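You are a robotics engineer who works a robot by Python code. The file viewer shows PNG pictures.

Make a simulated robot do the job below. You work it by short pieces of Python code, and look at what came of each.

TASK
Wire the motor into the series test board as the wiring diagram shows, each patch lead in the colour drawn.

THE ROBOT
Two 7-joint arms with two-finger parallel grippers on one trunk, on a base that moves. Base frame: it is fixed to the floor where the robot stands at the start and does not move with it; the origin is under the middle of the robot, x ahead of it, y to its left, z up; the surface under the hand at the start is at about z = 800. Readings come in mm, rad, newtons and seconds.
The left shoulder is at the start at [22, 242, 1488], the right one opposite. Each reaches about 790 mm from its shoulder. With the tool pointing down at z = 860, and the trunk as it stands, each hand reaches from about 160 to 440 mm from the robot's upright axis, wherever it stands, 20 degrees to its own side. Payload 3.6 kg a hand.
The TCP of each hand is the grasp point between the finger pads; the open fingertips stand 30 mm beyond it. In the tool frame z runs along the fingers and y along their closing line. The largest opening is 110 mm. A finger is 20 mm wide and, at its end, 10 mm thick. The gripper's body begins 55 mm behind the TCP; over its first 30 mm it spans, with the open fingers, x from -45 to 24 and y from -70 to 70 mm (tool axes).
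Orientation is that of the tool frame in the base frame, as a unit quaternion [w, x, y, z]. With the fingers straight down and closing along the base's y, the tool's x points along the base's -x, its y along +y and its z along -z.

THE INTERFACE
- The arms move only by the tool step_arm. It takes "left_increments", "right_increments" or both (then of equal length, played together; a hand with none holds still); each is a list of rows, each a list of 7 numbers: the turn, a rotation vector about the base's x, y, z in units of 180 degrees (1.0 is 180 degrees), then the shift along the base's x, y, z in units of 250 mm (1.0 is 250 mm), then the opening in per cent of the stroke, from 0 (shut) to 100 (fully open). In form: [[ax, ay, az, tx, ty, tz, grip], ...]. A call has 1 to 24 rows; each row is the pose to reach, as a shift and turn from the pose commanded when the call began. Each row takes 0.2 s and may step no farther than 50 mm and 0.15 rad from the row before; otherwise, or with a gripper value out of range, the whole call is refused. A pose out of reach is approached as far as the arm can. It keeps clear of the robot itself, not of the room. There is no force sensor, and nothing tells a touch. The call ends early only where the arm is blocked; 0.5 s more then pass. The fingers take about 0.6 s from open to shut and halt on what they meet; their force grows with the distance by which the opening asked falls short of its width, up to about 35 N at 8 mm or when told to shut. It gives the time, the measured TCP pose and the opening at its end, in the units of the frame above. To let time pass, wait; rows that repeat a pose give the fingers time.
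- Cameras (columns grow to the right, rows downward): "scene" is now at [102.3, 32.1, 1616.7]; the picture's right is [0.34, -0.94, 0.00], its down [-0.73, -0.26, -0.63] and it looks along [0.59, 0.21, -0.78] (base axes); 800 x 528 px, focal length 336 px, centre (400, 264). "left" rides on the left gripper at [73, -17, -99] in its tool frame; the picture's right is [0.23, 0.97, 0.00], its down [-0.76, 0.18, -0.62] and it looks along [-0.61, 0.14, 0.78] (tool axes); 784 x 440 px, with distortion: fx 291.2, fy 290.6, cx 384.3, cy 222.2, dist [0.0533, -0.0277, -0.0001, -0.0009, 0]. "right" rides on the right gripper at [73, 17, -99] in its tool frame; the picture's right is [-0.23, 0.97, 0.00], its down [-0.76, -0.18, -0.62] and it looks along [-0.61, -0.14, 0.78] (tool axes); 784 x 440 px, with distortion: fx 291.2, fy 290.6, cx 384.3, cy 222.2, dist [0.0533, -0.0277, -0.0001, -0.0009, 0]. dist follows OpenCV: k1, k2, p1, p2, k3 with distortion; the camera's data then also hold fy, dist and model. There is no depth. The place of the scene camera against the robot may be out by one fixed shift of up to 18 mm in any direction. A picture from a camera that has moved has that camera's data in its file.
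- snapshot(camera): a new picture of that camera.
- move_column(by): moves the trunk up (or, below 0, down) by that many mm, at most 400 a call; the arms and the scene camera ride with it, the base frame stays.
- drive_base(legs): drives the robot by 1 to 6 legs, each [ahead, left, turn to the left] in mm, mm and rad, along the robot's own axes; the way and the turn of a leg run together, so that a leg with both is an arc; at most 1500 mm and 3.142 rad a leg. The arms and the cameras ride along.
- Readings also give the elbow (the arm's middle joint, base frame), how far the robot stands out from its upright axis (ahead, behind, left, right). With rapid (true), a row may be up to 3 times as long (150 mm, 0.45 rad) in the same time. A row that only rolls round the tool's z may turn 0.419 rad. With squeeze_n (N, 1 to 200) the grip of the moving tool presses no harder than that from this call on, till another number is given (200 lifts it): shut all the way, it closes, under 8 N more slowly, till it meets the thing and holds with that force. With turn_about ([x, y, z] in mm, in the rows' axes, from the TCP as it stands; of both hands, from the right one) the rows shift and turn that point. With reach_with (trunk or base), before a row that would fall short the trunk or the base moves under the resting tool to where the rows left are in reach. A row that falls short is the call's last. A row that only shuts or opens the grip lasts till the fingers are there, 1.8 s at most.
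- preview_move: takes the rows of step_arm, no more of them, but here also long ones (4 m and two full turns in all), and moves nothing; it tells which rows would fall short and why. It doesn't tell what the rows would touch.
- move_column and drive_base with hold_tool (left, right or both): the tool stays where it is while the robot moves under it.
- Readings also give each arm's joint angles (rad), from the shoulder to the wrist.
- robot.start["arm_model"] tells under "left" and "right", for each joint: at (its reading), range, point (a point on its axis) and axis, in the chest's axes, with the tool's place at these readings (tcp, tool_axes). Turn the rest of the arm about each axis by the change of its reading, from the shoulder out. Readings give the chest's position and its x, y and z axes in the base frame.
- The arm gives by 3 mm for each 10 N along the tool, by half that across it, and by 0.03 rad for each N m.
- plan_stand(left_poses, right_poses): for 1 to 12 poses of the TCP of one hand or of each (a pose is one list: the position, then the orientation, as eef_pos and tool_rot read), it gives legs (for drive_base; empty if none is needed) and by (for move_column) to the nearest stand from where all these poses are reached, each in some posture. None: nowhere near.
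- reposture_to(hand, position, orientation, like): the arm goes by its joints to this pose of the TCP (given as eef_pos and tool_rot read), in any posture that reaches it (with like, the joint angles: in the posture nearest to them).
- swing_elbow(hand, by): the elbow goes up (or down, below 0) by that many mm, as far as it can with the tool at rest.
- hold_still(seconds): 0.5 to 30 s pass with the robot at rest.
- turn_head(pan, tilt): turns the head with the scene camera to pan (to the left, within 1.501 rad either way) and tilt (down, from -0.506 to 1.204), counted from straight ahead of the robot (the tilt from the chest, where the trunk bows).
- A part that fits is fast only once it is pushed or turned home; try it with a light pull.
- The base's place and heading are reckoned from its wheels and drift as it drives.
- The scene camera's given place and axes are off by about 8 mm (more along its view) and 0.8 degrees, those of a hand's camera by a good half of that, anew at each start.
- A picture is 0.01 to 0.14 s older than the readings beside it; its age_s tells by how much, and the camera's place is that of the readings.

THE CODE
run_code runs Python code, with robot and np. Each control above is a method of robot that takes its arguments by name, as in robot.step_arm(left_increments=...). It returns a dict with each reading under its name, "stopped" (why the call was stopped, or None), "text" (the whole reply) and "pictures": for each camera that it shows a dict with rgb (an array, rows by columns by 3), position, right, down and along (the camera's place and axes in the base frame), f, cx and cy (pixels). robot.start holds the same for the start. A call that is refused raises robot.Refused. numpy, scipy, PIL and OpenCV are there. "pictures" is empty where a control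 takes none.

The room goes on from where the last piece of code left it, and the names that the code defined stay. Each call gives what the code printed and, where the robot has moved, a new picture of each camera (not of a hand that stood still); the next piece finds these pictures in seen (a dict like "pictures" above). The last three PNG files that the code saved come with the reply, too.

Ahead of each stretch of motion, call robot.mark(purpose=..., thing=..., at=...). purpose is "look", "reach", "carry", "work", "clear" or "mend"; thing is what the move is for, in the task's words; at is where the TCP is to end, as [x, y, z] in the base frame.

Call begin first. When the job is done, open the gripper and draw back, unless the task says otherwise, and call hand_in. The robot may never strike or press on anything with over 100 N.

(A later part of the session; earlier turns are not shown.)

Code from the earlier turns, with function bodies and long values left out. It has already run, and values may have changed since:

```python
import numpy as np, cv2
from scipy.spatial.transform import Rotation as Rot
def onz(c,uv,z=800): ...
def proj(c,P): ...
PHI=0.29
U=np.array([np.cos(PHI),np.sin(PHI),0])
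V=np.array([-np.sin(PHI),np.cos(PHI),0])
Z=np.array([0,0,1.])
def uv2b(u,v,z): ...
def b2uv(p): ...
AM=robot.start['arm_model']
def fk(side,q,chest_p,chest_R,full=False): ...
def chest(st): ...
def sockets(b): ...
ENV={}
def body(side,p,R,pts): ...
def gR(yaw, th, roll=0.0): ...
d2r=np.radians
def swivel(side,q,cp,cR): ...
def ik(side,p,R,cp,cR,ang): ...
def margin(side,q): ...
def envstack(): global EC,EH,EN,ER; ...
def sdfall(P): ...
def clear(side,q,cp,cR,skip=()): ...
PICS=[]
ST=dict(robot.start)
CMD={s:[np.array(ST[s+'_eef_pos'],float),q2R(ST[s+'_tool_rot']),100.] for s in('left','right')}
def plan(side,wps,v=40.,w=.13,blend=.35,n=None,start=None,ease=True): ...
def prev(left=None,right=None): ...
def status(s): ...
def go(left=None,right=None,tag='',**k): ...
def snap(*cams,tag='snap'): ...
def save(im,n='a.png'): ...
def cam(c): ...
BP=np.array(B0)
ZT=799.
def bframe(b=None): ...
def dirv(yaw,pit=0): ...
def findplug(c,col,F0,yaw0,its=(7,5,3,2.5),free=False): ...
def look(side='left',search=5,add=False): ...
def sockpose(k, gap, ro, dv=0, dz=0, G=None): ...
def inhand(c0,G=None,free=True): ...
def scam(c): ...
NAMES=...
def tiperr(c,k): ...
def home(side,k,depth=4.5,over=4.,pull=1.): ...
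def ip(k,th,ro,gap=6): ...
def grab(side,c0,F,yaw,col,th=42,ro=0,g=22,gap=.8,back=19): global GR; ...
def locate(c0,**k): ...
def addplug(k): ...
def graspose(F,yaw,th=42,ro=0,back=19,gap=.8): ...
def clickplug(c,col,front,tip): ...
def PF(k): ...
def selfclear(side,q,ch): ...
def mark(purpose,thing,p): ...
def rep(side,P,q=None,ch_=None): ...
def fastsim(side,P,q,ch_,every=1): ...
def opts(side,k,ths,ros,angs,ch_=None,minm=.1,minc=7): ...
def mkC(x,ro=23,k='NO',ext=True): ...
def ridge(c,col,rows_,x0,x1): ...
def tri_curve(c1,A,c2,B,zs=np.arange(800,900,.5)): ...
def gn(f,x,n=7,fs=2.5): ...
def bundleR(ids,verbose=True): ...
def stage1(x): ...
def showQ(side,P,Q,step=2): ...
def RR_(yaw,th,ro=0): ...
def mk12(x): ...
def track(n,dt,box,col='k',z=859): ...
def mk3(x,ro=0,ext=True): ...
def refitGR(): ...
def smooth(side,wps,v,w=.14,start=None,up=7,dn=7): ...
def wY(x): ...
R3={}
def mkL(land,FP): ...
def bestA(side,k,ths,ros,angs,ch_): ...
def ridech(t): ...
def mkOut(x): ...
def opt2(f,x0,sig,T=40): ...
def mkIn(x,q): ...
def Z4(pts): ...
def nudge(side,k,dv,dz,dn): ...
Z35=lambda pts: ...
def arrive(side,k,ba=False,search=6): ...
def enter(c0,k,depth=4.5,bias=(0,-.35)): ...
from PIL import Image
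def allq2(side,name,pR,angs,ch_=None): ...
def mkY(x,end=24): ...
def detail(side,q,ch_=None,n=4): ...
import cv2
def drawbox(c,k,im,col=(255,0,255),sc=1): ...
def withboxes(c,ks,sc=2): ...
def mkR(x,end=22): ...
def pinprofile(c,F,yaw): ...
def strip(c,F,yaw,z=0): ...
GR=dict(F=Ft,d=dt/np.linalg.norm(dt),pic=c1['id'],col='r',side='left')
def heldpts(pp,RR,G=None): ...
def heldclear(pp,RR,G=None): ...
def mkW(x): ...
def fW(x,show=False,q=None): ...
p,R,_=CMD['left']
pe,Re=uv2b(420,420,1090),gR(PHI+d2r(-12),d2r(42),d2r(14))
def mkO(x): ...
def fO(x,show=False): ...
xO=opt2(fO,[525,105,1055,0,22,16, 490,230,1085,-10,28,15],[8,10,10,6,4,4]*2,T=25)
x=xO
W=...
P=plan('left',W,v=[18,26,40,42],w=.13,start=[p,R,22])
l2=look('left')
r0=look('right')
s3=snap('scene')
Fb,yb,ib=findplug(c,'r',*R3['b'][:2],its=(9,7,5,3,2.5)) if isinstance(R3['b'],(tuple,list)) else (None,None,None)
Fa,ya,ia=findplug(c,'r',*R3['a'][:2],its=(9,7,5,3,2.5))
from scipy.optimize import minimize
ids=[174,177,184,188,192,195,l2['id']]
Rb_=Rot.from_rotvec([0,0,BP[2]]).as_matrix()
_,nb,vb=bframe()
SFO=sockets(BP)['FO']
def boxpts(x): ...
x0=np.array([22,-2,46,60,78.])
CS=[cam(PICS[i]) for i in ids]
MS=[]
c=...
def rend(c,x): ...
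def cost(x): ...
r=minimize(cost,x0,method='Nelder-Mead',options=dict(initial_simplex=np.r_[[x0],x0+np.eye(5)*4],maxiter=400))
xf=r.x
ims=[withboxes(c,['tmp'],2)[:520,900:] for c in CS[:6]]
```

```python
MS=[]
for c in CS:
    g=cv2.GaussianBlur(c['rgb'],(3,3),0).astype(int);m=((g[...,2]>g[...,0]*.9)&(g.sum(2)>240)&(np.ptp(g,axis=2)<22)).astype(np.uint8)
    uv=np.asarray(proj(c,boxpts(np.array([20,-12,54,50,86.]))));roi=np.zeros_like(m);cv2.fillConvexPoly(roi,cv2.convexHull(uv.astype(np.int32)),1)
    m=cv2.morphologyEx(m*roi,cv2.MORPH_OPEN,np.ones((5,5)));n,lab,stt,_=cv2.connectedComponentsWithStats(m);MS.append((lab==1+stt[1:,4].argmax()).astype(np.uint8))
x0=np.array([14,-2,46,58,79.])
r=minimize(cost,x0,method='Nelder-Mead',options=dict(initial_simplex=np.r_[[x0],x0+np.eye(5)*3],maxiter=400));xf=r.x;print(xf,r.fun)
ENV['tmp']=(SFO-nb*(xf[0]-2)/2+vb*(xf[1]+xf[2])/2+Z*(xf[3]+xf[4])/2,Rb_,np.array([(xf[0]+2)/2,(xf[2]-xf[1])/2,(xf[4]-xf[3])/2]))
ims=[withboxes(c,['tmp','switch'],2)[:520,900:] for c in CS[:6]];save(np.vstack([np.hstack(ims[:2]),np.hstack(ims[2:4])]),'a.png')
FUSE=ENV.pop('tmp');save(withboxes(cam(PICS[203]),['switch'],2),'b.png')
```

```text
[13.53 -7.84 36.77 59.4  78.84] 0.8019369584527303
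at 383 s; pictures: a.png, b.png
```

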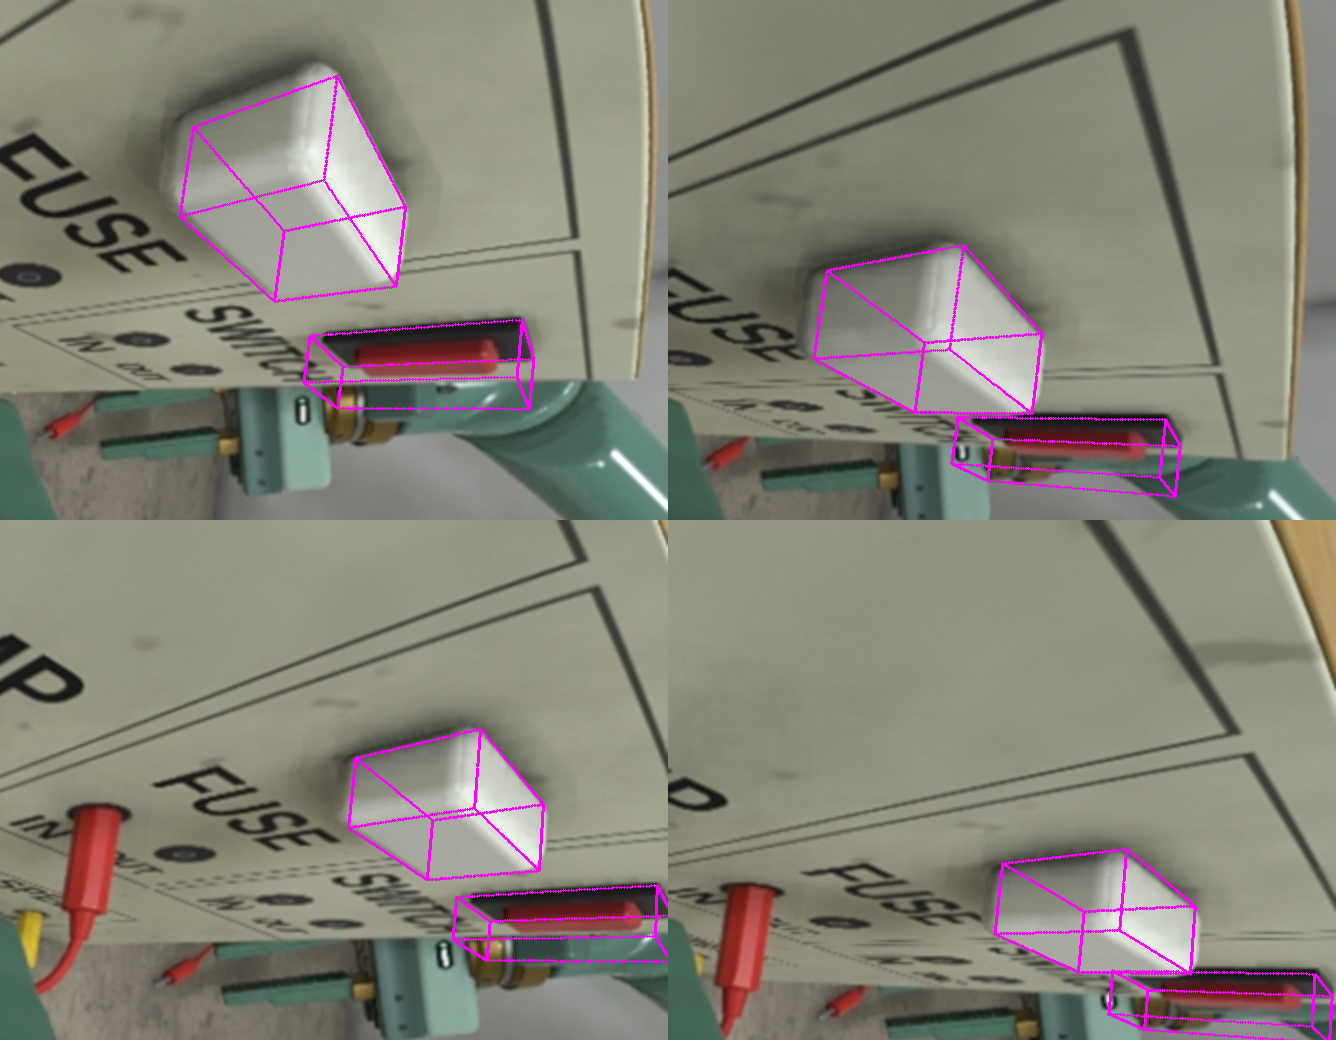

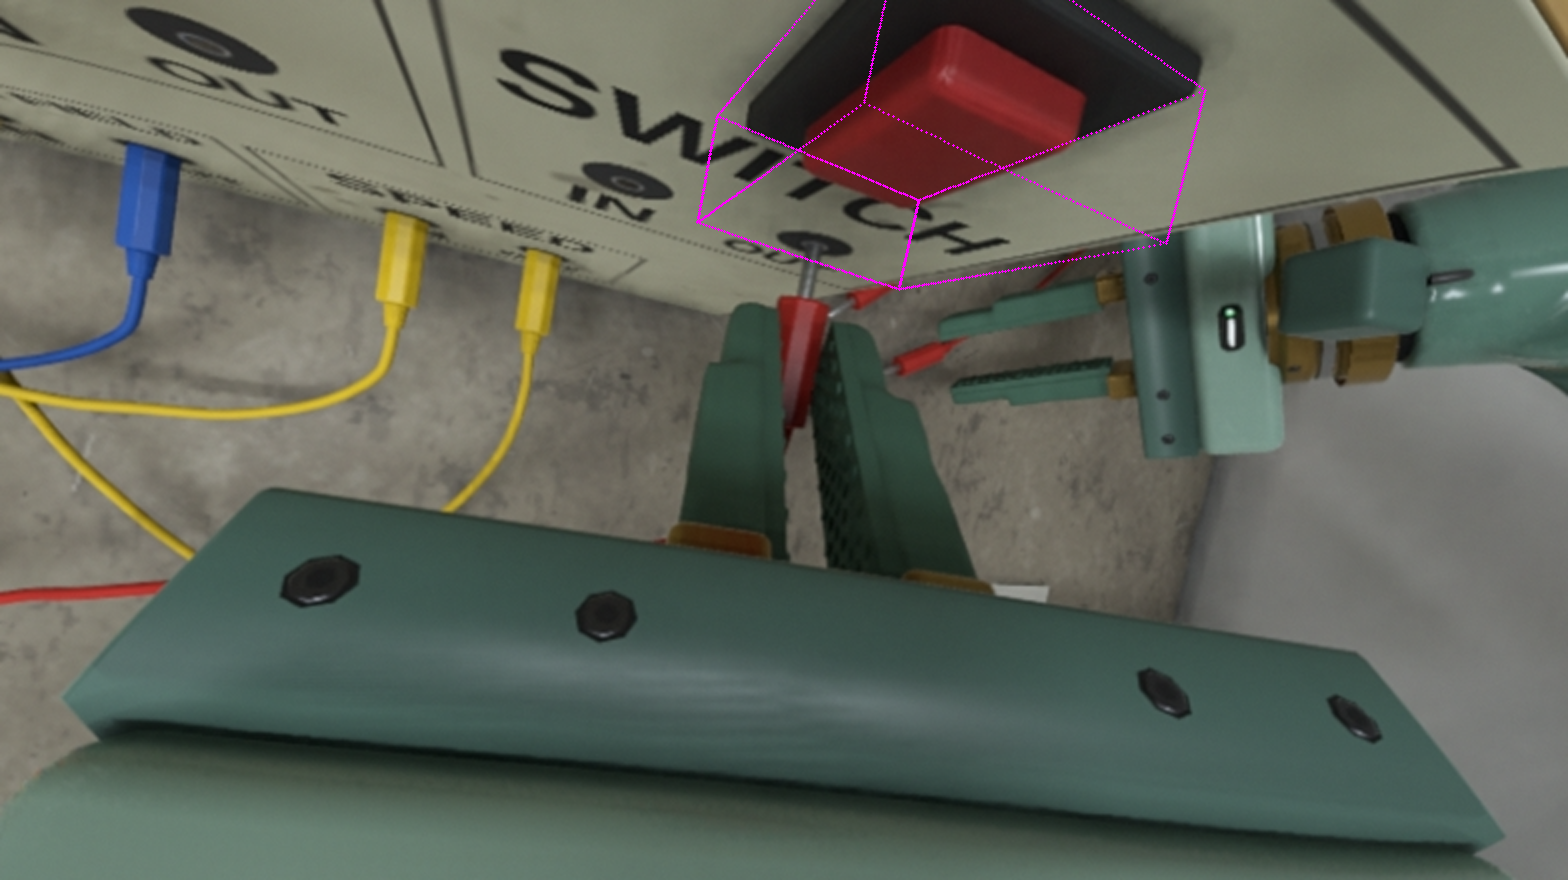

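```python
xf=np.array([16,-10,44,55,82.])
ENV['fuse']=(SFO-nb*(xf[0]-2)/2+vb*(xf[1]+xf[2])/2+Z*(xf[3]+xf[4])/2,Rb_,np.array([(xf[0]+2)/2,(xf[2]-xf[1])/2,(xf[4]-xf[3])/2]));envstack()
opts('right','FO',[33],[-10,0,10],range(110,141,10),minc=3)
pg,Rg=graspose(Fb,yb,33,0,gap=1.3);rep('right',plan('right',[(pg,Rg,22)],v=12))
mark('reach','red patch lead',pg)
c1=grab('right',r0,Fb,yb,'r',33,0,g=22,gap=1.3)
```

```text
FO 33 -10 110(m0.22 c11 fuse) 120(m0.34 c11 fuse) 130(m0.24 c11 fuse) 140(m0.11 c11 fuse)
  FO 33 0 110(m0.28 c11 card) 120(m0.42 c11 card) 130(m0.28 c11 card) 140(m0.15 c11 card)
  FO 33 10 110(m0.29 c11 fuse) 120(m0.44 c11 fuse) 130(m0.30 c11 fuse) 140(m0.17 c11 fuse)
4 rows; env (42.3, 'wallr', 'upper') 0 self 286 3 margin 0.52 err 0.0 q [ 1.41  1.02 -2.03  1.22 -1.03  1.11 -2.22] sw 120
right t 385.2 uv [605.6 -86.5 833.1] err [0.6 1.8 0.7] [-5.  1.  4.] w 10.7 q [ 1.41  1.02 -2.02  1.22 -1.04  1.12 -2.22] sw 120 (46.0, 'table', 'hand') chest [  45.56   84.55 1236.5 ]
pic 207 [] 24 shift [ 1.34 -0.92 -0.54] [-0.55 -0.28 -2.64]
pic 209 [] 19 shift [-0.   -0.58 -0.87] [-0.5   0.1  -4.11]
plug moved [0.4  0.02 0.  ] in tool [ 8.29 -0.15 36.31] [0.84 0.   0.55] (42, 0.22) corner over table 1.3
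at 385 s; pictures: scene, right, a.png
```

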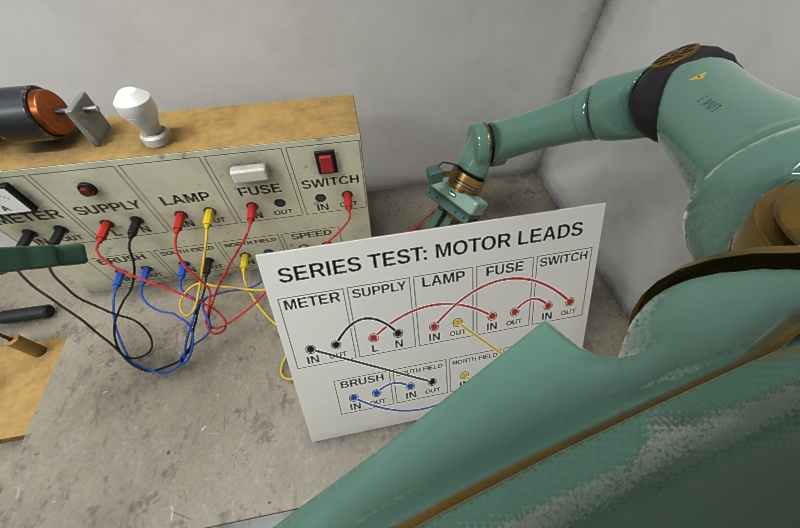

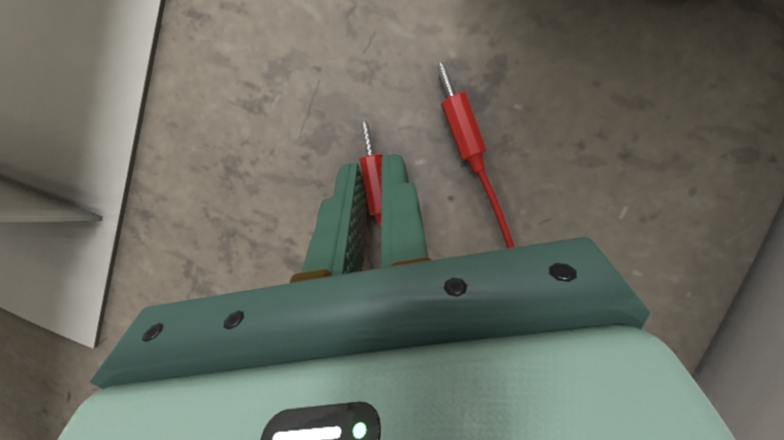

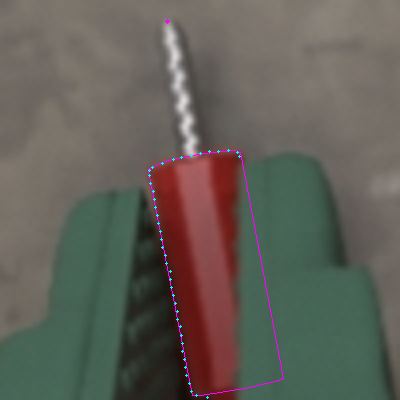

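```python
ch=chest(ST);q0=np.array(ST['right_joint angles']);p,R,_=CMD['right']
CAB2=[(uv2b(548,82,970),uv2b(525,88,962)),(uv2b(525,88,962),uv2b(505,120,935)),(uv2b(505,120,935),uv2b(460,300,865)),(uv2b(548,236,968),uv2b(510,262,945))]
CABP=np.concatenate([np.linspace(a,b,8) for a,b in CAB2])
def evalR(P,q,show=False,held=True,want=35,endc=7,anchor=None,Lmax=330,startc=None):
    Q=[a for a,e in fastsim('right',P,q,ch)];s=len(P)*.7
    for i,(q,(pp,RR,g)) in enumerate(zip(Q,P)):
        p_,R_,pts,ax=fk('right',q,*ch,True);B,r,nm=body('right',p_,R_,pts);D=sdfall(B)-r;D[EN.index('table')]=1e3;c_=D.min();m=margin('right',q);n=len(P)-1-i
        if held: X=heldpts(pp,RR);rr=np.array([2,6,6,4,12,12])
        else: X=np.array([[a,b,26] for a in(-6,6) for b in(-18,18)])@RR.T+pp;rr=np.ones(4)*6
        D=sdfall(X)-rr;D[EN.index('table')]=1e3;hc=D.min()
        cb=(np.linalg.norm(np.r_[B,X][:,None]-CABP[None],axis=2).min(1)-np.r_[r,rr]).min()
        L=0 if anchor is None else np.linalg.norm(X[3]-anchor)
        k=n if startc is None else min(n+9,i)
        s+=max(want-c_,0)**2/60+max(min(25,endc+5*k)-hc,0)**2/30+max(18-cb,0)**2/40+max(.25-m,0)**2*300+max(L-Lmax,0)**2/100+np.linalg.norm(p_-pp)+max(20-selfclear('right',q,ch),0)**2/50
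        if show:print(i,b2uv(pp).round(),'env',clear('right',q,*ch,skip=['table']),'held %.0f cab %.0f m %.2f L %.0f sw %.0f'%(hc,cb,m,L,swivel('right',q,*ch)))
    if show:print(q)
    return s
ro=-6;p1,R1=sockpose('WI',7,ro)
def mkI(x,v=[28,40,36,26,16]):
    W=[(p+Z*45-U*8+V*8,R)]+[(uv2b(*x[i:i+3]),gR(PHI+d2r(x[i+3]),d2r(x[i+4]),d2r(x[i+5]))) for i in(0,6,12)]+[(p1,R1)]
    return plan('right',W,v=v,w=.14)
x0=[550,-40,985,70,25,-5, 520,40,1040,25,20,-10, 523,118,1030,0,20,-6]
xI=opt2(lambda x:evalR(mkI(x),q0),x0,[12,15,12,8,4,5]*3,T=50);evalR(mkI(xI),q0,True)
```

```text
opt 491 evals 333.5 -> 18.3 [648.5, -48.7, 996.9, 63.8, 9.3, -18.6, 501.2, 27.4, 1056.7, 36.4, 15.6, 10.2, 511.1, 133.9, 1040.9, 4.6, 8.5, 3.5]
0 [602. -85. 847.] env (46.0, 'wallr', 'upper') held 90 cab 138 m 0.54 L 0 sw 119
1 [598. -81. 873.] env (35.8, 'wallr', 'upper') held 86 cab 137 m 0.52 L 0 sw 117
2 [603. -76. 891.] env (33.5, 'wallr', 'upper') held 80 cab 138 m 0.50 L 0 sw 116
3 [609. -72. 907.] env (34.7, 'wallr', 'upper') held 74 cab 143 m 0.47 L 0 sw 115
4 [616. -68. 923.] env (37.3, 'wallr', 'upper') held 70 cab 144 m 0.45 L 0 sw 114
5 [623. -64. 939.] env (41.4, 'wallr', 'upper') held 67 cab 138 m 0.43 L 0 sw 114
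6 [630. -60. 954.] env (43.3, 'board', 'hand') held 64 cab 136 m 0.41 L 0 sw 113
7 [637. -56. 970.] env (39.6, 'board', 'hand') held 61 cab 135 m 0.39 L 0 sw 113
8 [638. -50. 985.] env (37.3, 'board', 'hand') held 57 cab 130 m 0.37 L 0 sw 113
9 [629. -41. 999.] env (35.2, 'board', 'hand') held 51 cab 118 m 0.35 L 0 sw 113
10 [ 610.  -29. 1012.] env (37.2, 'board', 'hand') held 41 cab 101 m 0.31 L 0 sw 111
11 [ 581.  -14. 1024.] env (40.4, 'board', 'hand') held 29 cab 82 m 0.27 L 0 sw 111
12 [ 552.    1. 1036.] env (50.0, 'board', 'hand') held 25 cab 67 m 0.25 L 0 sw 112
13 [ 526.   17. 1046.] env (52.8, 'card', 'hand') held 38 cab 58 m 0.25 L 0 sw 115
14 [ 510.   36. 1052.] env (39.7, 'card', 'hand') held 44 cab 52 m 0.26 L 0 sw 118
15 [ 504.   59. 1052.] env (38.7, 'card', 'hand') held 38 cab 44 m 0.33 L 0 sw 118
16 [ 506.   84. 1048.] env (41.5, 'card', 'hand') held 32 cab 38 m 0.40 L 0 sw 118
17 [ 509.  109. 1045.] env (45.6, 'card', 'hand') held 36 cab 43 m 0.45 L 0 sw 117
18 [ 513.  125. 1038.] env (51.0, 'card', 'hand') held 38 cab 48 m 0.48 L 0 sw 116
19 [ 520.  130. 1028.] env (46.7, 'card', 'hand') held 35 cab 41 m 0.45 L 0 sw 118
20 [ 528.  127. 1015.] env (40.2, 'switch', 'hand') held 23 cab 30 m 0.40 L 0 sw 119
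21 [ 536.  124. 1001.] env (31.9, 'plugWO', 'hand') held 11 cab 22 m 0.34 L 0 sw 121
22 [540. 123. 996.] env (24.6, 'plugWO', 'hand') held 6 cab 20 m 0.30 L 0 sw 122
[ 2.02  0.48 -2.25  2.08 -2.56  1.4   1.86]
at 385 s; pictures: none, as the robot has not moved
```

```python
def plen(P): return sum(np.linalg.norm(a[0]-b[0]) for a,b in zip(P,P[1:]))
def fI(x): P=mkI(x);return evalR(P,q0,want=30)+plen(P)/25
x0=xI.copy();x0[0]=600
xI2=opt2(fI,x0,[12,12,12,8,4,5]*3,T=55);evalR(mkI(xI2),q0,True);print(plen(mkI(xI)),plen(mkI(xI2)))
```

```text
opt 632 evals 35.0 -> 30.6 [593.0, -48.8, 980.5, 71.5, 15.5, -24.7, 532.6, 35.8, 1047.6, 38.9, 10.2, -2.0, 519.6, 111.5, 1039.3, 11.8, 12.9, -6.3]
0 [602. -85. 847.] env (46.1, 'wallr', 'upper') held 90 cab 138 m 0.54 L 0 sw 119
1 [598. -81. 873.] env (35.4, 'wallr', 'upper') held 86 cab 137 m 0.52 L 0 sw 117
2 [596. -76. 891.] env (31.6, 'wallr', 'upper') held 80 cab 136 m 0.50 L 0 sw 116
3 [596. -71. 906.] env (30.1, 'wallr', 'upper') held 75 cab 138 m 0.47 L 0 sw 115
4 [595. -67. 921.] env (29.4, 'wallr', 'upper') held 69 cab 135 m 0.45 L 0 sw 114
5 [595. -62. 936.] env (29.5, 'wallr', 'upper') held 64 cab 125 m 0.43 L 0 sw 113
6 [594. -58. 951.] env (30.3, 'wallr', 'upper') held 60 cab 116 m 0.42 L 0 sw 112
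7 [593. -52. 966.] env (31.9, 'wallr', 'upper') held 55 cab 107 m 0.41 L 0 sw 111
8 [588. -43. 981.] env (33.9, 'wallr', 'upper') held 48 cab 95 m 0.40 L 0 sw 111
9 [579. -30. 995.] env (29.1, 'wallr', 'upper') held 38 cab 82 m 0.37 L 0 sw 109
10 [ 568.  -13. 1009.] env (28.3, 'board', 'hand') held 28 cab 66 m 0.35 L 0 sw 109
11 [ 555.    4. 1022.] env (34.1, 'board', 'hand') held 24 cab 53 m 0.33 L 0 sw 109
12 [ 543.   21. 1036.] env (40.8, 'board', 'hand') held 29 cab 44 m 0.32 L 0 sw 111
13 [ 534.   40. 1044.] env (42.2, 'board', 'hand') held 28 cab 38 m 0.33 L 0 sw 113
14 [ 528.   61. 1045.] env (41.5, 'board', 'hand') held 25 cab 33 m 0.36 L 0 sw 114
15 [ 525.   83. 1042.] env (40.2, 'switch', 'hand') held 25 cab 34 m 0.40 L 0 sw 114
16 [ 522.  102. 1038.] env (40.2, 'switch', 'hand') held 28 cab 39 m 0.43 L 0 sw 115
17 [ 524.  113. 1029.] env (40.3, 'switch', 'hand') held 27 cab 34 m 0.41 L 0 sw 116
18 [ 531.  117. 1016.] env (36.5, 'switch', 'hand') held 17 cab 25 m 0.37 L 0 sw 119
19 [ 537.  121. 1002.] env (30.0, 'plugWO', 'hand') held 10 cab 20 m 0.32 L 0 sw 121
20 [540. 123. 996.] env (24.6, 'plugWO', 'hand') held 6 cab 20 m 0.30 L 0 sw 122
[ 2.03  0.47 -2.27  2.08 -2.55  1.39  1.87]
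466.83190725636257 376.8508578046883
at 385 s; pictures: none, as the robot has not moved
```

```python
P=mkI(xI2,v=[28,38,34,22,14]);rep('right',P);prev(right=P)
mark('carry','red patch lead to '+NAMES['WI'],sockpose('WI',-18,ro)[0]);go(right=P,tag='carry');c0=arrive('right','WI')
l3=snap('left');Image.fromarray(l3['rgb'][0:220,480:784]).resize((304*4,220*4),Image.BICUBIC).save('b.png')
```

```text
22 rows; env (24.6, 'plugWO', 'hand') 21 self 156 20 margin 0.29 err 0.0 q [ 2.01  0.49 -2.24  2.08 -2.57  1.42  1.85] sw 121
preview: every row is in reach
right t 390.5 uv [539.2 123.4 994.5] err [-1.1  0.4 -1.1] [ 5.  2. -1.] w 10.6 q [ 1.97  0.52 -2.19  2.09 -2.61  1.47  1.81] sw 118 (25.8, 'plugWO', 'hand') chest [  45.65   85.05 1235.  ]
pic 210 [] 29 shift [ 0.7  -0.53 -0.37] [ 2.25  0.8  -3.51] rms 0.45
tip: gap 6.77 dv 0.33 dz -1.02 | yaw -0.2 pitch -0.0 deg
in hand [-0.28 -0.16 -0.02 -0.01 -0.01] at grasp [-0.05 -0.21 -0.01  0.05  0.  ]
at 391 s; pictures: scene, right, a.png, b.png
```

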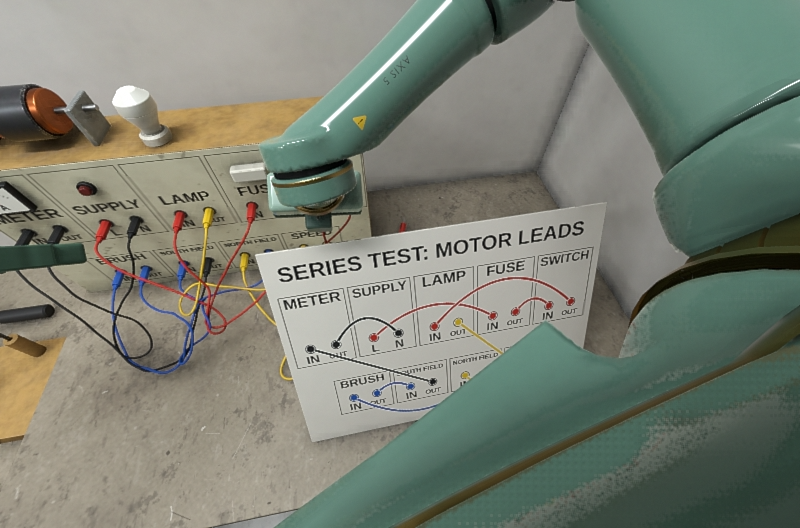

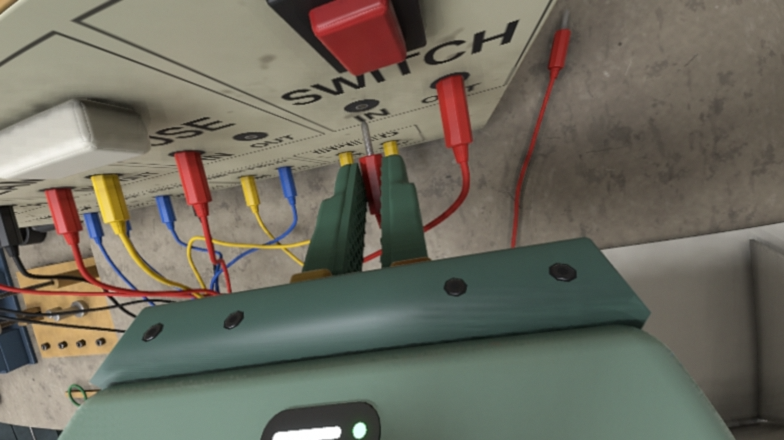

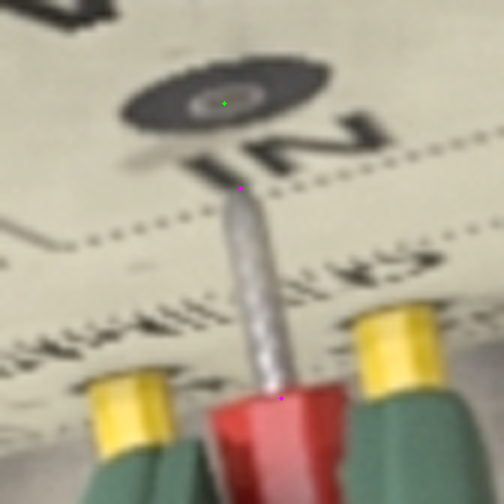

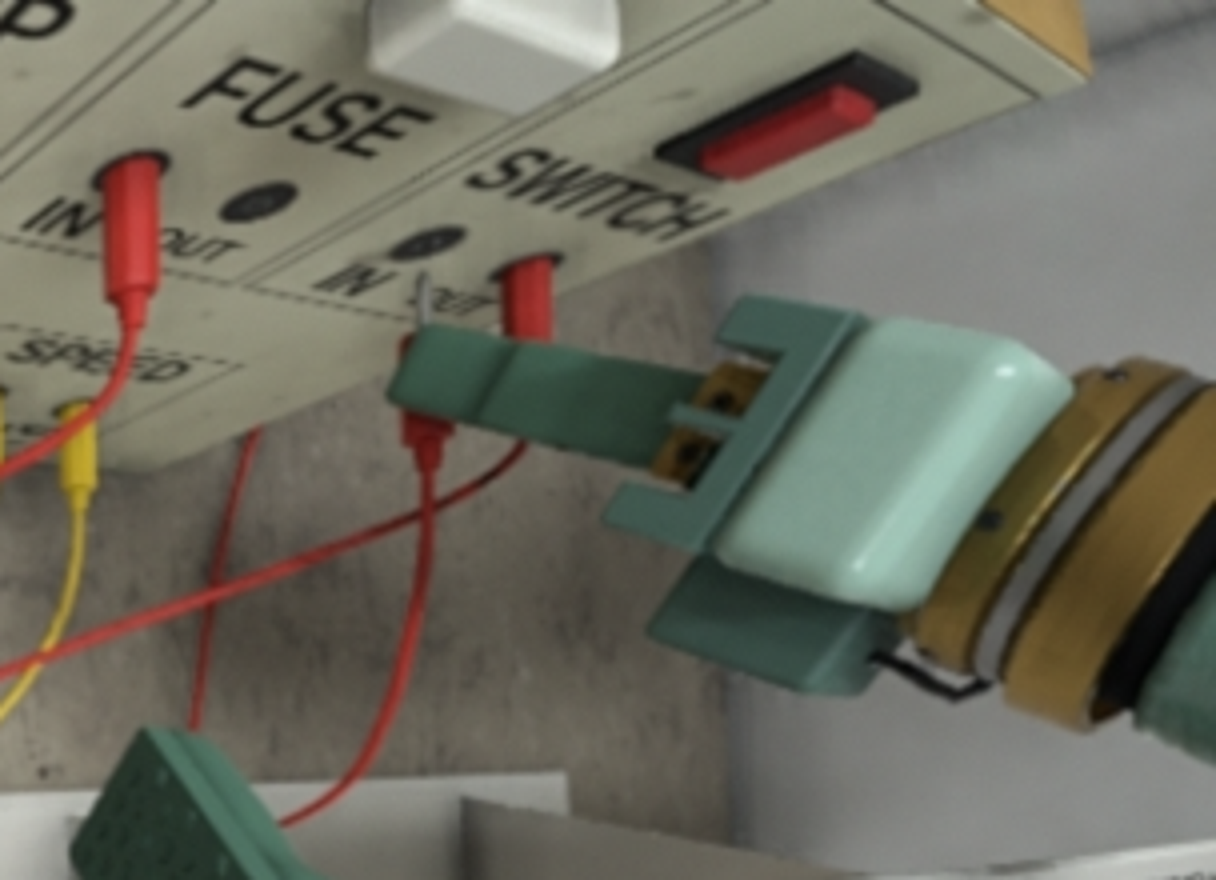

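```python
def sideview(k,cR,name='b.png'):
    l=look('left');cl=locate(l);tip=cR['tp']+cR['tR']@(GR['F']+GR['d']*18);d=cR['tR']@GR['d'];S=sockets(BP)[k]
    u0=np.ravel(proj(cl,S-nb*8));sc=20;h=18;x0,y0=int(u0[0])-h,int(u0[1])-h
    im=cv2.resize(cl['rgb'][y0:y0+2*h,x0:x0+2*h],None,fx=sc,fy=sc,interpolation=cv2.INTER_CUBIC)
    def pt(X,col):
        u=(np.ravel(proj(cl,X))-[x0,y0]+.5)*sc;cv2.circle(im,(int(u[0]),int(u[1])),2,col,-1)
    for a in np.arange(0,18,3):pt(tip-d*a,(255,0,255))
    for a in np.linspace(0,6.28,24):pt(S+(vb*np.cos(a)+Z*np.sin(a))*9,(0,255,0))
    pt(S,(0,255,0));print('px per mm z',(np.ravel(proj(cl,S+Z))-np.ravel(proj(cl,S)))*sc,'v',(np.ravel(proj(cl,S+vb))-np.ravel(proj(cl,S)))*sc);save(im,name)
sideview('WI',cam(c0))
```

```text
pic 212 ['FO', 'WI'] 4 shift [ 0.74  0.29 -0.45] [ 0.83 -0.47 -0.85] rms 0.59
px per mm z [18.13 -9.26] v [-11.85  -2.88]
at 391 s; pictures: b.png
```

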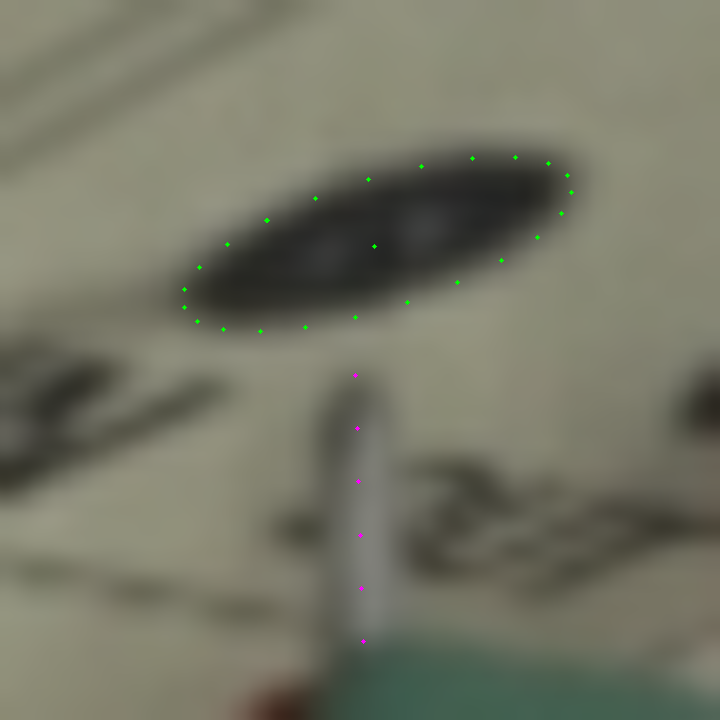

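```python
def insert2(c0,k,bias=(0,.1)):
    side=c0['cam'];x0=inhand(c0)[0];c1=enter(c0,k,bias=bias);g,lat=tiperr(cam(c1),k);x1=inhand(c1)[0]
    if g>-2.8 or abs(x1[0]-x0[0])>.7 or np.linalg.norm(lat)>1.4: print('CHECK ENTRY');return c1
    return home(side,k)
c1=insert2(c0,'WI')
```

```text
right t 391.6 uv [551.  123.9 995.6] err [-0.7  1.2 -1.1] [6. 2. 2.] w 10.6 q [ 1.97  0.54 -2.19  2.06 -2.59  1.45  1.78] sw 117 (22.1, 'plugWO', 'hand') chest [  45.45   85.25 1235.  ]
pic 213 [] 27 shift [ 0.69 -1.73 -0.49] [ 1.27  0.04 -3.55] rms 0.62
tip: gap -4.06 dv -0.49 dz -0.14 | yaw -0.1 pitch -0.0 deg
in hand [-0.33 -0.22 -0.04 -0.01 -0.01]
right t 392.8 uv [564.3 124.  996.7] err [-4.8 -0.1  0. ] [3. 8. 2.] w 10.6 q [ 1.96  0.55 -2.18  2.01 -2.56  1.41  1.73] sw 117 (10.8, 'switch', 'hand') chest [  45.17   83.84 1233.9 ]
pic 214 [] 23 shift [ 1.31 -0.33 -0.18] [ 1.98 -0.57 -3.59] rms 0.59
tip: gap -17.96 dv -0.36 dz -0.12 | yaw -0.1 pitch -0.4 deg
right t 393.6 uv [564.  123.9 996.4] err [-0.2  1.3 -0.3] [8. 1. 2.] w 10.6 q [ 1.96  0.55 -2.18  2.02 -2.58  1.42  1.74] sw 117 (10.5, 'switch', 'hand') chest [  46.57   83.96 1235.4 ]
pic 215 [] 22 shift [ 1.65 -1.13 -0.15] [ 1.05 -0.88 -3.73] rms 0.70
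tip: gap -18.13 dv -0.26 dz -0.09 | yaw -0.1 pitch 0.1 deg
in hand [-0.3  -0.14  0.    0.01 -0.  ]
at 394 s; pictures: scene, right, e.png, a.png
```

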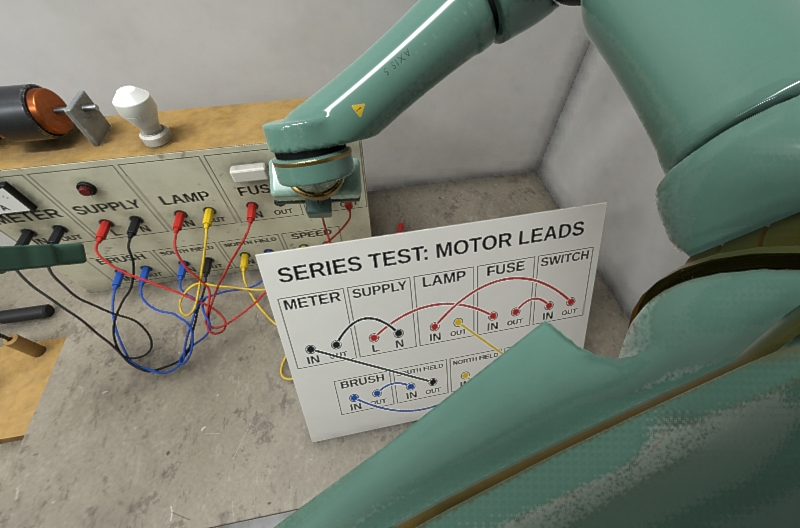

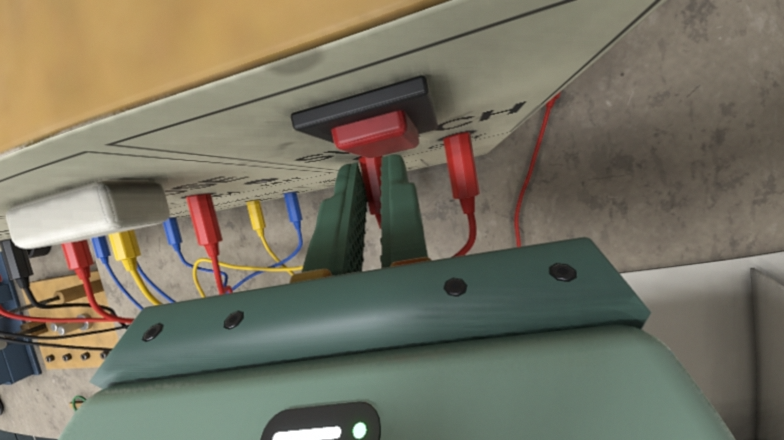

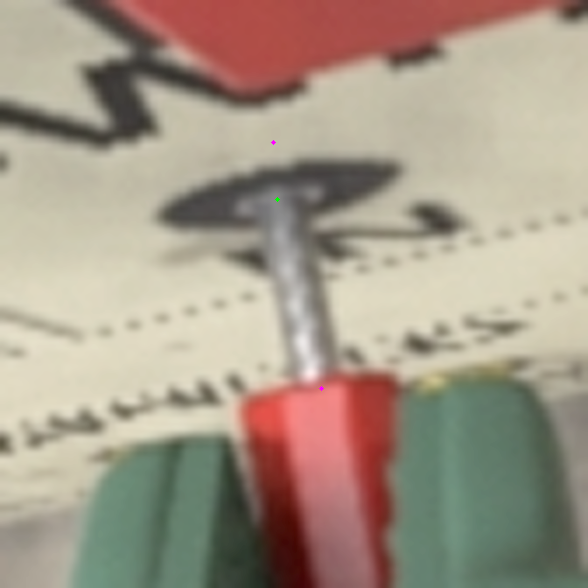

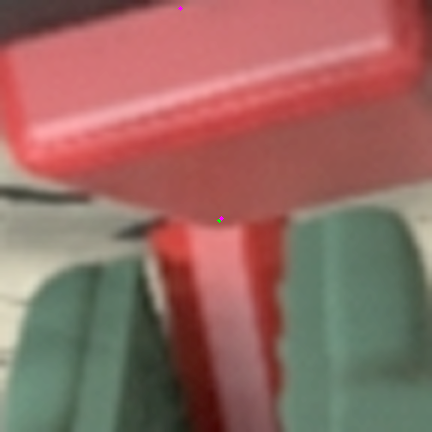

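```python
addplug('WI');ch=chest(ST)
c=cam(PICS[210]);Fa,ya,ia=clickplug(c,'r',(563,31),(567,12));save(strip(c,Fa,ya),'a.png')
c=cam(PICS[213]);save(c['rgb'],'b.png')
s4=snap('scene');print(b2uv(onz(scam(s4),(403,224),ZT+6)))
print([(k,b2uv(ENV[k][0]).round(),ENV[k][2]) for k in('board','wallb','wallr')])
for th in(30,33,36):
  for dy in(0,15,30):
    for ro in(0,-5):
      o=[]
      for a in range(60,141,10):
        for q in ik('right',*graspose(Fa,ya+d2r(dy),th,ro),*ch,a):
            if q[5]>0 and margin('right',q)>.05:
                c_=clear('right',q,*ch,skip=['table']);o.append('%d(m%.2f %d %s-%s)'%(a,margin('right',q),*c_))
      print(th,dy,ro,' '.join(o))
```

```text
plug [658.1  -25.3  805.85] yaw -17.4 (50, 52, 0.41)
[656.08 -23.44 805.85]
[('board', array([646., 324., 941.]), array([ 56., 280., 141.])), ('wallb', array([ 840.,  550., 1250.]), array([  60., 1050., 1250.])), ('wallr', array([  -0., -500., 1250.]), array([ 900.,  100., 1250.]))]
30 0 0 110(m0.08 -8 board-hand) 120(m0.18 -8 board-hand) 130(m0.12 -8 board-hand)
30 0 -5 120(m0.12 0 board-hand) 130(m0.11 0 board-hand)
30 15 0 120(m0.10 11 board-hand) 130(m0.10 11 board-hand)
30 15 -5 120(m0.06 18 board-hand) 130(m0.09 18 board-hand)
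30 30 0 120(m0.08 24 board-hand) 130(m0.08 24 board-hand)
30 30 -5 100(m0.06 9 card-fore) 110(m0.09 32 board-hand) 120(m0.09 32 board-hand) 130(m0.06 32 board-hand)
33 0 0 120(m0.10 -6 board-hand) 130(m0.12 -6 board-hand)
33 0 -5 130(m0.11 0 board-hand)
33 15 0 
33 15 -5 
33 30 0 
33 30 -5 
36 0 0 60(m0.11 -55 card-upper) 130(m0.11 -7 board-hand)
36 0 -5 60(m0.07 -46 card-upper)
36 15 0 
36 15 -5 
36 30 0 
36 30 -5
at 394 s; pictures: a.png, b.png
```

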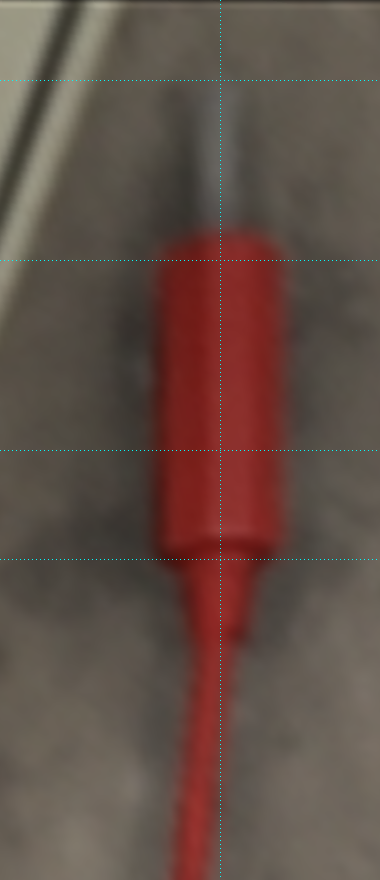

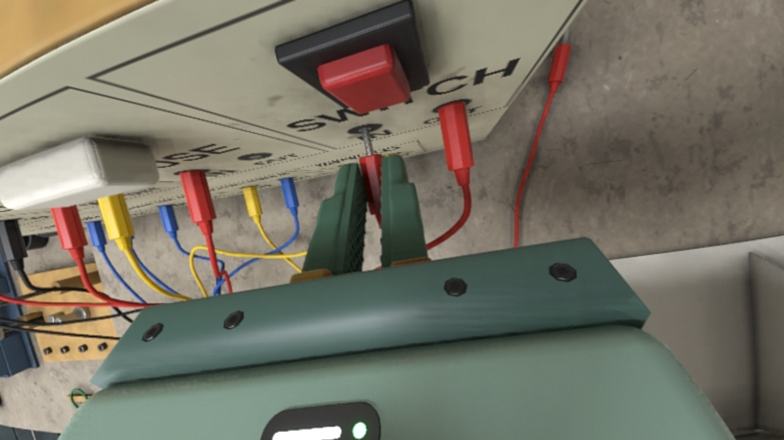

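```python
def gpose(F,yaw,dy,th,ro,back=19,gap=1.2):
    yh=yaw+d2r(dy);return graspose(F-dirv(yaw)*back+dirv(yh)*back,yh,th,ro,back=back,gap=gap)
for th in(22,26,28,30):
  for dy in(10,15,20,30):
    for ro in(0,-4):
      b=None
      for a in range(105,136,5):
        for q in ik('right',*gpose(Fa,ya,dy,th,ro),*ch,a):
            if q[5]>0 and (b is None or margin('right',q)>b[0]):b=(margin('right',q),a,q)
      print(th,dy,ro,'m%.2f sw%d'%b[:2],b[2],detail('right',b[2],n=3))
for th in(26,28,30):
  for ro in(-15,-5,5,15):
    q=[q for q in ik('right',*ip('FO',th,ro,-20),*ch,120) if q[5]>0][0];print('FO',th,ro,'m%.2f'%margin('right',q),detail('right',q,n=3))
```

```text
22 10 0 m0.35 sw115 [ 1.54  0.81 -2.13  1.62 -2.51  1.11  1.47] board 0 wrist[   0.    0. -190.]; plugWO 31 wrist[   0.    0. -190.]; switch 39 wrist[   0.    0. -190.]
22 10 -4 m0.34 sw115 [ 1.54  0.85 -2.13  1.65 -2.52  1.03  1.53] board 9 hand[-17. -46. -63.]; plugWO 45 wrist[   0.    0. -190.]; switch 53 wrist[   0.    0. -190.]
22 15 0 m0.35 sw115 [ 1.54  0.83 -2.13  1.63 -2.51  1.07  1.4 ] board 6 wrist[   0.    0. -190.]; plugWO 37 wrist[   0.    0. -190.]; switch 45 wrist[   0.    0. -190.]
22 15 -4 m0.35 sw115 [ 1.53  0.87 -2.12  1.66 -2.51  0.98  1.45] board 12 hand[-17. -46. -63.]; plugWO 51 wrist[   0.    0. -190.]; switch 60 wrist[   0.    0. -190.]
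22 20 0 m0.35 sw115 [ 1.54  0.85 -2.12  1.64 -2.51  1.03  1.33] board 9 hand[ 17. -46. -63.]; plugWO 43 wrist[   0.    0. -190.]; switch 52 wrist[   0.    0. -190.]
22 20 -4 m0.37 sw115 [ 1.53  0.89 -2.12  1.66 -2.49  0.94  1.36] board 16 hand[ 17. -46. -63.]; plugWO 57 wrist[   0.    0. -190.]; card 62 fore[ 515. -170. 1120.]
22 30 0 m0.38 sw115 [ 1.53  0.88 -2.12  1.65 -2.48  0.94  1.17] board 12 hand[ 17. -46. -63.]; plugWO 54 hand[  17.  -46. -105.]; card 63 fore[ 516. -168. 1120.]
22 30 -4 m0.43 sw115 [ 1.52  0.92 -2.11  1.65 -2.44  0.84  1.17] board 18 hand[ 17. -46. -63.]; card 61 fore[ 514. -180. 1120.]; plugWO 62 hand[  17.  -46. -105.]
26 10 0 m0.26 sw120 [ 1.6   0.77 -2.25  1.66 -2.6   1.09  1.64] board 2 hand[-17. -46. -85.]; plugWO 28 wrist[   0.    0. -190.]; switch 40 wrist[   0.    0. -190.]
26 10 -4 m0.23 sw120 [ 1.6   0.81 -2.25  1.69 -2.63  1.02  1.7 ] board 8 hand[-17. -46. -63.]; plugWO 41 wrist[   0.    0. -190.]; switch 54 wrist[   0.    0. -190.]
26 15 0 m0.25 sw120 [ 1.6   0.79 -2.25  1.68 -2.61  1.05  1.58] board 7 hand[-17. -46. -63.]; plugWO 35 wrist[   0.    0. -190.]; switch 48 wrist[   0.    0. -190.]
26 15 -4 m0.23 sw120 [ 1.6   0.83 -2.25  1.7  -2.63  0.96  1.64] board 12 hand[-17. -46. -63.]; plugWO 48 wrist[   0.    0. -190.]; card 61 fore[ 521. -133. 1100.]
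26 20 0 m0.24 sw120 [ 1.6   0.82 -2.25  1.69 -2.62  1.    1.51] board 10 hand[ 17. -46. -63.]; plugWO 42 wrist[   0.    0. -190.]; switch 55 wrist[   0.    0. -190.]
26 20 -4 m0.23 sw120 [ 1.6   0.86 -2.25  1.7  -2.63  0.91  1.57] board 16 hand[ 17. -46. -63.]; plugWO 56 wrist[   0.    0. -190.]; card 60 fore[ 521. -140. 1100.]
26 30 0 m0.25 sw120 [ 1.6   0.86 -2.25  1.7  -2.61  0.89  1.37] board 13 hand[ 17. -46. -63.]; plugWO 56 hand[  17.  -46. -105.]; card 61 fore[ 521. -141. 1100.]
26 30 -4 m0.27 sw120 [ 1.59  0.9  -2.24  1.7  -2.59  0.8   1.4 ] board 20 hand[ 17. -46. -63.]; card 60 fore[ 521. -153. 1100.]; plugWO 63 hand[  17.  -46. -105.]
28 10 0 m0.21 sw125 [ 1.66  0.73 -2.36  1.68 -2.63  1.06  1.76] board 2 hand[-17. -46. -63.]; plugWO 26 wrist[   0.    0. -190.]; switch 42 wrist[   0.    0. -190.]
28 10 -4 m0.19 sw125 [ 1.66  0.77 -2.36  1.71 -2.67  0.99  1.83] board 8 hand[-17. -46. -63.]; plugWO 39 wrist[   0.    0. -190.]; switch 55 wrist[   0.    0. -190.]
28 15 0 m0.21 sw125 [ 1.66  0.75 -2.36  1.7  -2.65  1.01  1.7 ] board 6 hand[-17. -46. -63.]; plugWO 34 wrist[   0.    0. -190.]; switch 50 wrist[   0.    0. -190.]
28 15 -4 m0.18 sw125 [ 1.66  0.79 -2.36  1.72 -2.69  0.94  1.77] board 12 hand[-17. -46. -63.]; plugWO 47 wrist[   0.    0. -190.]; card 60 fore[ 526. -102. 1078.]
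28 20 0 m0.19 sw125 [ 1.66  0.78 -2.36  1.71 -2.67  0.96  1.65] board 10 hand[ 17. -46. -63.]; plugWO 42 wrist[   0.    0. -190.]; switch 57 wrist[   0.    0. -190.]
28 20 -4 m0.17 sw125 [ 1.66  0.82 -2.36  1.72 -2.69  0.88  1.71] board 16 hand[ 17. -46. -63.]; plugWO 55 wrist[   0.    0. -190.]; card 60 fore[ 526. -110. 1078.]
28 30 0 m0.18 sw125 [ 1.66  0.82 -2.36  1.72 -2.68  0.85  1.52] board 14 hand[ 17. -46. -63.]; plugWO 57 hand[  17.  -46. -105.]; card 61 fore[ 527. -113. 1078.]
28 30 -4 m0.18 sw125 [ 1.66  0.86 -2.36  1.72 -2.68  0.76  1.57] board 20 hand[ 17. -46. -63.]; card 60 fore[ 520. -149. 1104.]; plugWO 64 hand[  17.  -46. -105.]
30 10 0 m0.16 sw125 [ 1.65  0.72 -2.36  1.7  -2.7   1.09  1.8 ] board 2 hand[-17. -46. -63.]; plugWO 25 wrist[   0.    0. -190.]; switch 44 wrist[   0.    0. -190.]
30 10 -4 m0.12 sw125 [ 1.65  0.76 -2.37  1.72 -2.74  1.03  1.87] board 7 hand[-17. -46. -63.]; plugWO 38 wrist[   0.    0. -190.]; switch 56 wrist[   0.    0. -190.]
30 15 0 m0.14 sw125 [ 1.65  0.75 -2.36  1.71 -2.73  1.05  1.75] board 7 hand[  17.  -46. -105.]; plugWO 33 wrist[   0.    0. -190.]; switch 52 wrist[   0.    0. -190.]
30 15 -4 m0.10 sw125 [ 1.65  0.79 -2.37  1.73 -2.76  0.97  1.82] board 12 hand[-17. -46. -63.]; plugWO 46 wrist[   0.    0. -190.]; card 56 fore[ 522. -102. 1075.]
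30 20 0 m0.12 sw125 [ 1.65  0.78 -2.37  1.73 -2.75  0.99  1.7 ] board 10 hand[ 17. -46. -63.]; plugWO 42 wrist[   0.    0. -190.]; card 57 fore[ 523.  -97. 1075.]
30 20 -4 m0.09 sw130 [ 1.71  0.77 -2.47  1.74 -2.77  0.87  1.86] board 16 hand[ 17. -46. -63.]; plugWO 55 wrist[   0.    0. -190.]; card 58 fore[ 523. -105. 1080.]
30 30 0 m0.10 sw130 [ 1.71  0.78 -2.47  1.74 -2.77  0.83  1.68] board 15 hand[ 17. -46. -63.]; card 58 fore[ 524. -109. 1080.]; plugWO 59 hand[  17.  -46. -105.]
30 30 -4 m0.09 sw120 [ 1.58  0.91 -2.25  1.74 -2.77  0.83  1.53] board 21 hand[ 17. -46. -63.]; card 51 fore[ 513. -156. 1095.]; plugWO 65 hand[  17.  -46. -105.]
FO 26 -15 m0.38 fuse 6 hand[  0. -16. -30.]; switch 9 hand[ 17.  46. -63.]; board 11 hand[  82.   19. -110.]
FO 26 -5 m0.42 fuse 6 hand[  0. -16. -30.]; switch 15 hand[ 17.  46. -63.]; board 15 hand[  0.  16. -12.]
FO 26 5 m0.44 fuse 6 hand[  0.  16. -30.]; board 15 hand[  0.  16. -12.]; plugFI 22 hand[ -0. -16. -12.]
FO 26 15 m0.46 fuse 6 hand[  0.  16. -30.]; board 15 hand[  0.  16. -12.]; plugFI 16 hand[ -0. -16. -12.]
FO 28 -15 m0.38 fuse 8 hand[ -0. -16. -12.]; board 12 hand[  82.   19. -110.]; switch 12 hand[ 17.  46. -63.]
FO 28 -5 m0.41 fuse 8 hand[  0. -16. -30.]; board 17 hand[  0.  16. -12.]; switch 17 hand[ 17.  46. -63.]
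FO 28 5 m0.44 fuse 8 hand[  0.  16. -30.]; board 17 hand[  0.  16. -12.]; plugFI 22 hand[ -0. -16. -12.]
FO 28 15 m0.46 fuse 8 hand[  0.  16. -12.]; plugFI 16 hand[ -0. -16. -12.]; board 17 hand[  0.  16. -12.]
FO 30 -15 m0.38 fuse 9 hand[ -0. -16. -12.]; board 13 hand[  82.   19. -110.]; switch 15 hand[ 17.  46. -63.]
FO 30 -5 m0.41 fuse 10 hand[ -0. -16. -12.]; board 18 hand[  0.  16. -12.]; switch 20 hand[ 17.  46. -63.]
FO 30 5 m0.44 fuse 10 hand[  0.  16. -12.]; board 18 hand[  0.  16. -12.]; plugFI 22 hand[ -0. -16. -12.]
FO 30 15 m0.45 fuse 9 hand[  0.  16. -12.]; plugFI 15 hand[ -0. -16. -12.]; board 18 hand[  0.  16. -12.]
at 394 s; pictures: none, as the robot has not moved
```

```python
ch=chest(ST);q0=np.array(ST['right_joint angles']);p,R,_=CMD['right']
CAB3=CAB2+[(uv2b(548,126,970),uv2b(505,122,950)),(uv2b(505,122,950),uv2b(470,100,880)),(uv2b(470,100,880),uv2b(470,50,815))]
CABP=np.concatenate([np.linspace(a,b,8) for a,b in CAB3])
pg,Rg=gpose(Fa,ya,17,28,-4,back=20);pre=pg+Z*24-V*2
def mkA(x,v=[18,30,38,36,22]):
    W=[(p-R[:,2]*20+Z*2,R,22)]+[(uv2b(*x[i:i+3]),gR(PHI+d2r(x[i+3]),d2r(x[i+4]),d2r(x[i+5])),22 if i==0 else 26) for i in(0,6,12)]+[(pre,Rg,26)]
    return plan('right',W,v=v,w=.14,start=[p,R,22])
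def fA(x,show=False):
    P=mkA(x);return evalR(P,q0,show,held=False,want=30,startc=7)+plen(P)/25
x0=[530,105,1045,0,18,-6, 560,-5,1035,10,15,-12, 615,-35,915,5,22,-8]
xA=opt2(fA,x0,[10,12,12,8,4,5]*3,T=55);fA(xA,True)
```

```text
opt 863 evals 42.3 -> 34.8 [530.8, 95.7, 1024.3, -3.5, 28.1, -0.7, 535.8, 18.2, 1029.0, 22.8, 19.0, -6.8, 613.1, -50.1, 893.8, 9.8, 15.9, -10.4]
0 [ 559.  122. 1005.] env (11.9, 'switch', 'hand') held 6 cab 22 m 0.30 L 0 sw 117
1 [ 546.  113. 1018.] env (24.1, 'switch', 'hand') held 12 cab 20 m 0.36 L 0 sw 117
2 [ 532.   92. 1024.] env (37.3, 'switch', 'hand') held 19 cab 25 m 0.39 L 0 sw 117
3 [ 532.   70. 1026.] env (38.1, 'switch', 'hand') held 22 cab 27 m 0.33 L 0 sw 115
4 [ 534.   49. 1027.] env (44.0, 'switch', 'hand') held 25 cab 31 m 0.29 L 0 sw 113
5 [ 537.   28. 1024.] env (51.4, 'board', 'hand') held 30 cab 39 m 0.29 L 0 sw 110
6 [ 547.   11. 1010.] env (42.0, 'wallr', 'upper') held 36 cab 45 m 0.30 L 0 sw 110
7 [562.  -5. 984.] env (35.5, 'wallr', 'upper') held 29 cab 60 m 0.28 L 0 sw 110
8 [578. -19. 955.] env (31.5, 'board', 'hand') held 34 cab 79 m 0.27 L 0 sw 112
9 [594. -33. 927.] env (33.3, 'wallr', 'upper') held 47 cab 81 m 0.27 L 0 sw 114
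10 [610. -44. 900.] env (38.1, 'wallr', 'upper') held 59 cab 91 m 0.27 L 0 sw 116
11 [621. -40. 880.] env (39.3, 'board', 'hand') held 56 cab 86 m 0.28 L 0 sw 118
12 [630. -28. 864.] env (23.7, 'board', 'hand') held 46 cab 69 m 0.27 L 0 sw 119
13 [634. -23. 856.] env (15.4, 'board', 'hand') held 42 cab 64 m 0.18 L 0 sw 119
[ 1.66  0.88 -2.27  1.78 -2.68  1.01  1.62]
at 394 s; pictures: none, as the robot has not moved
```

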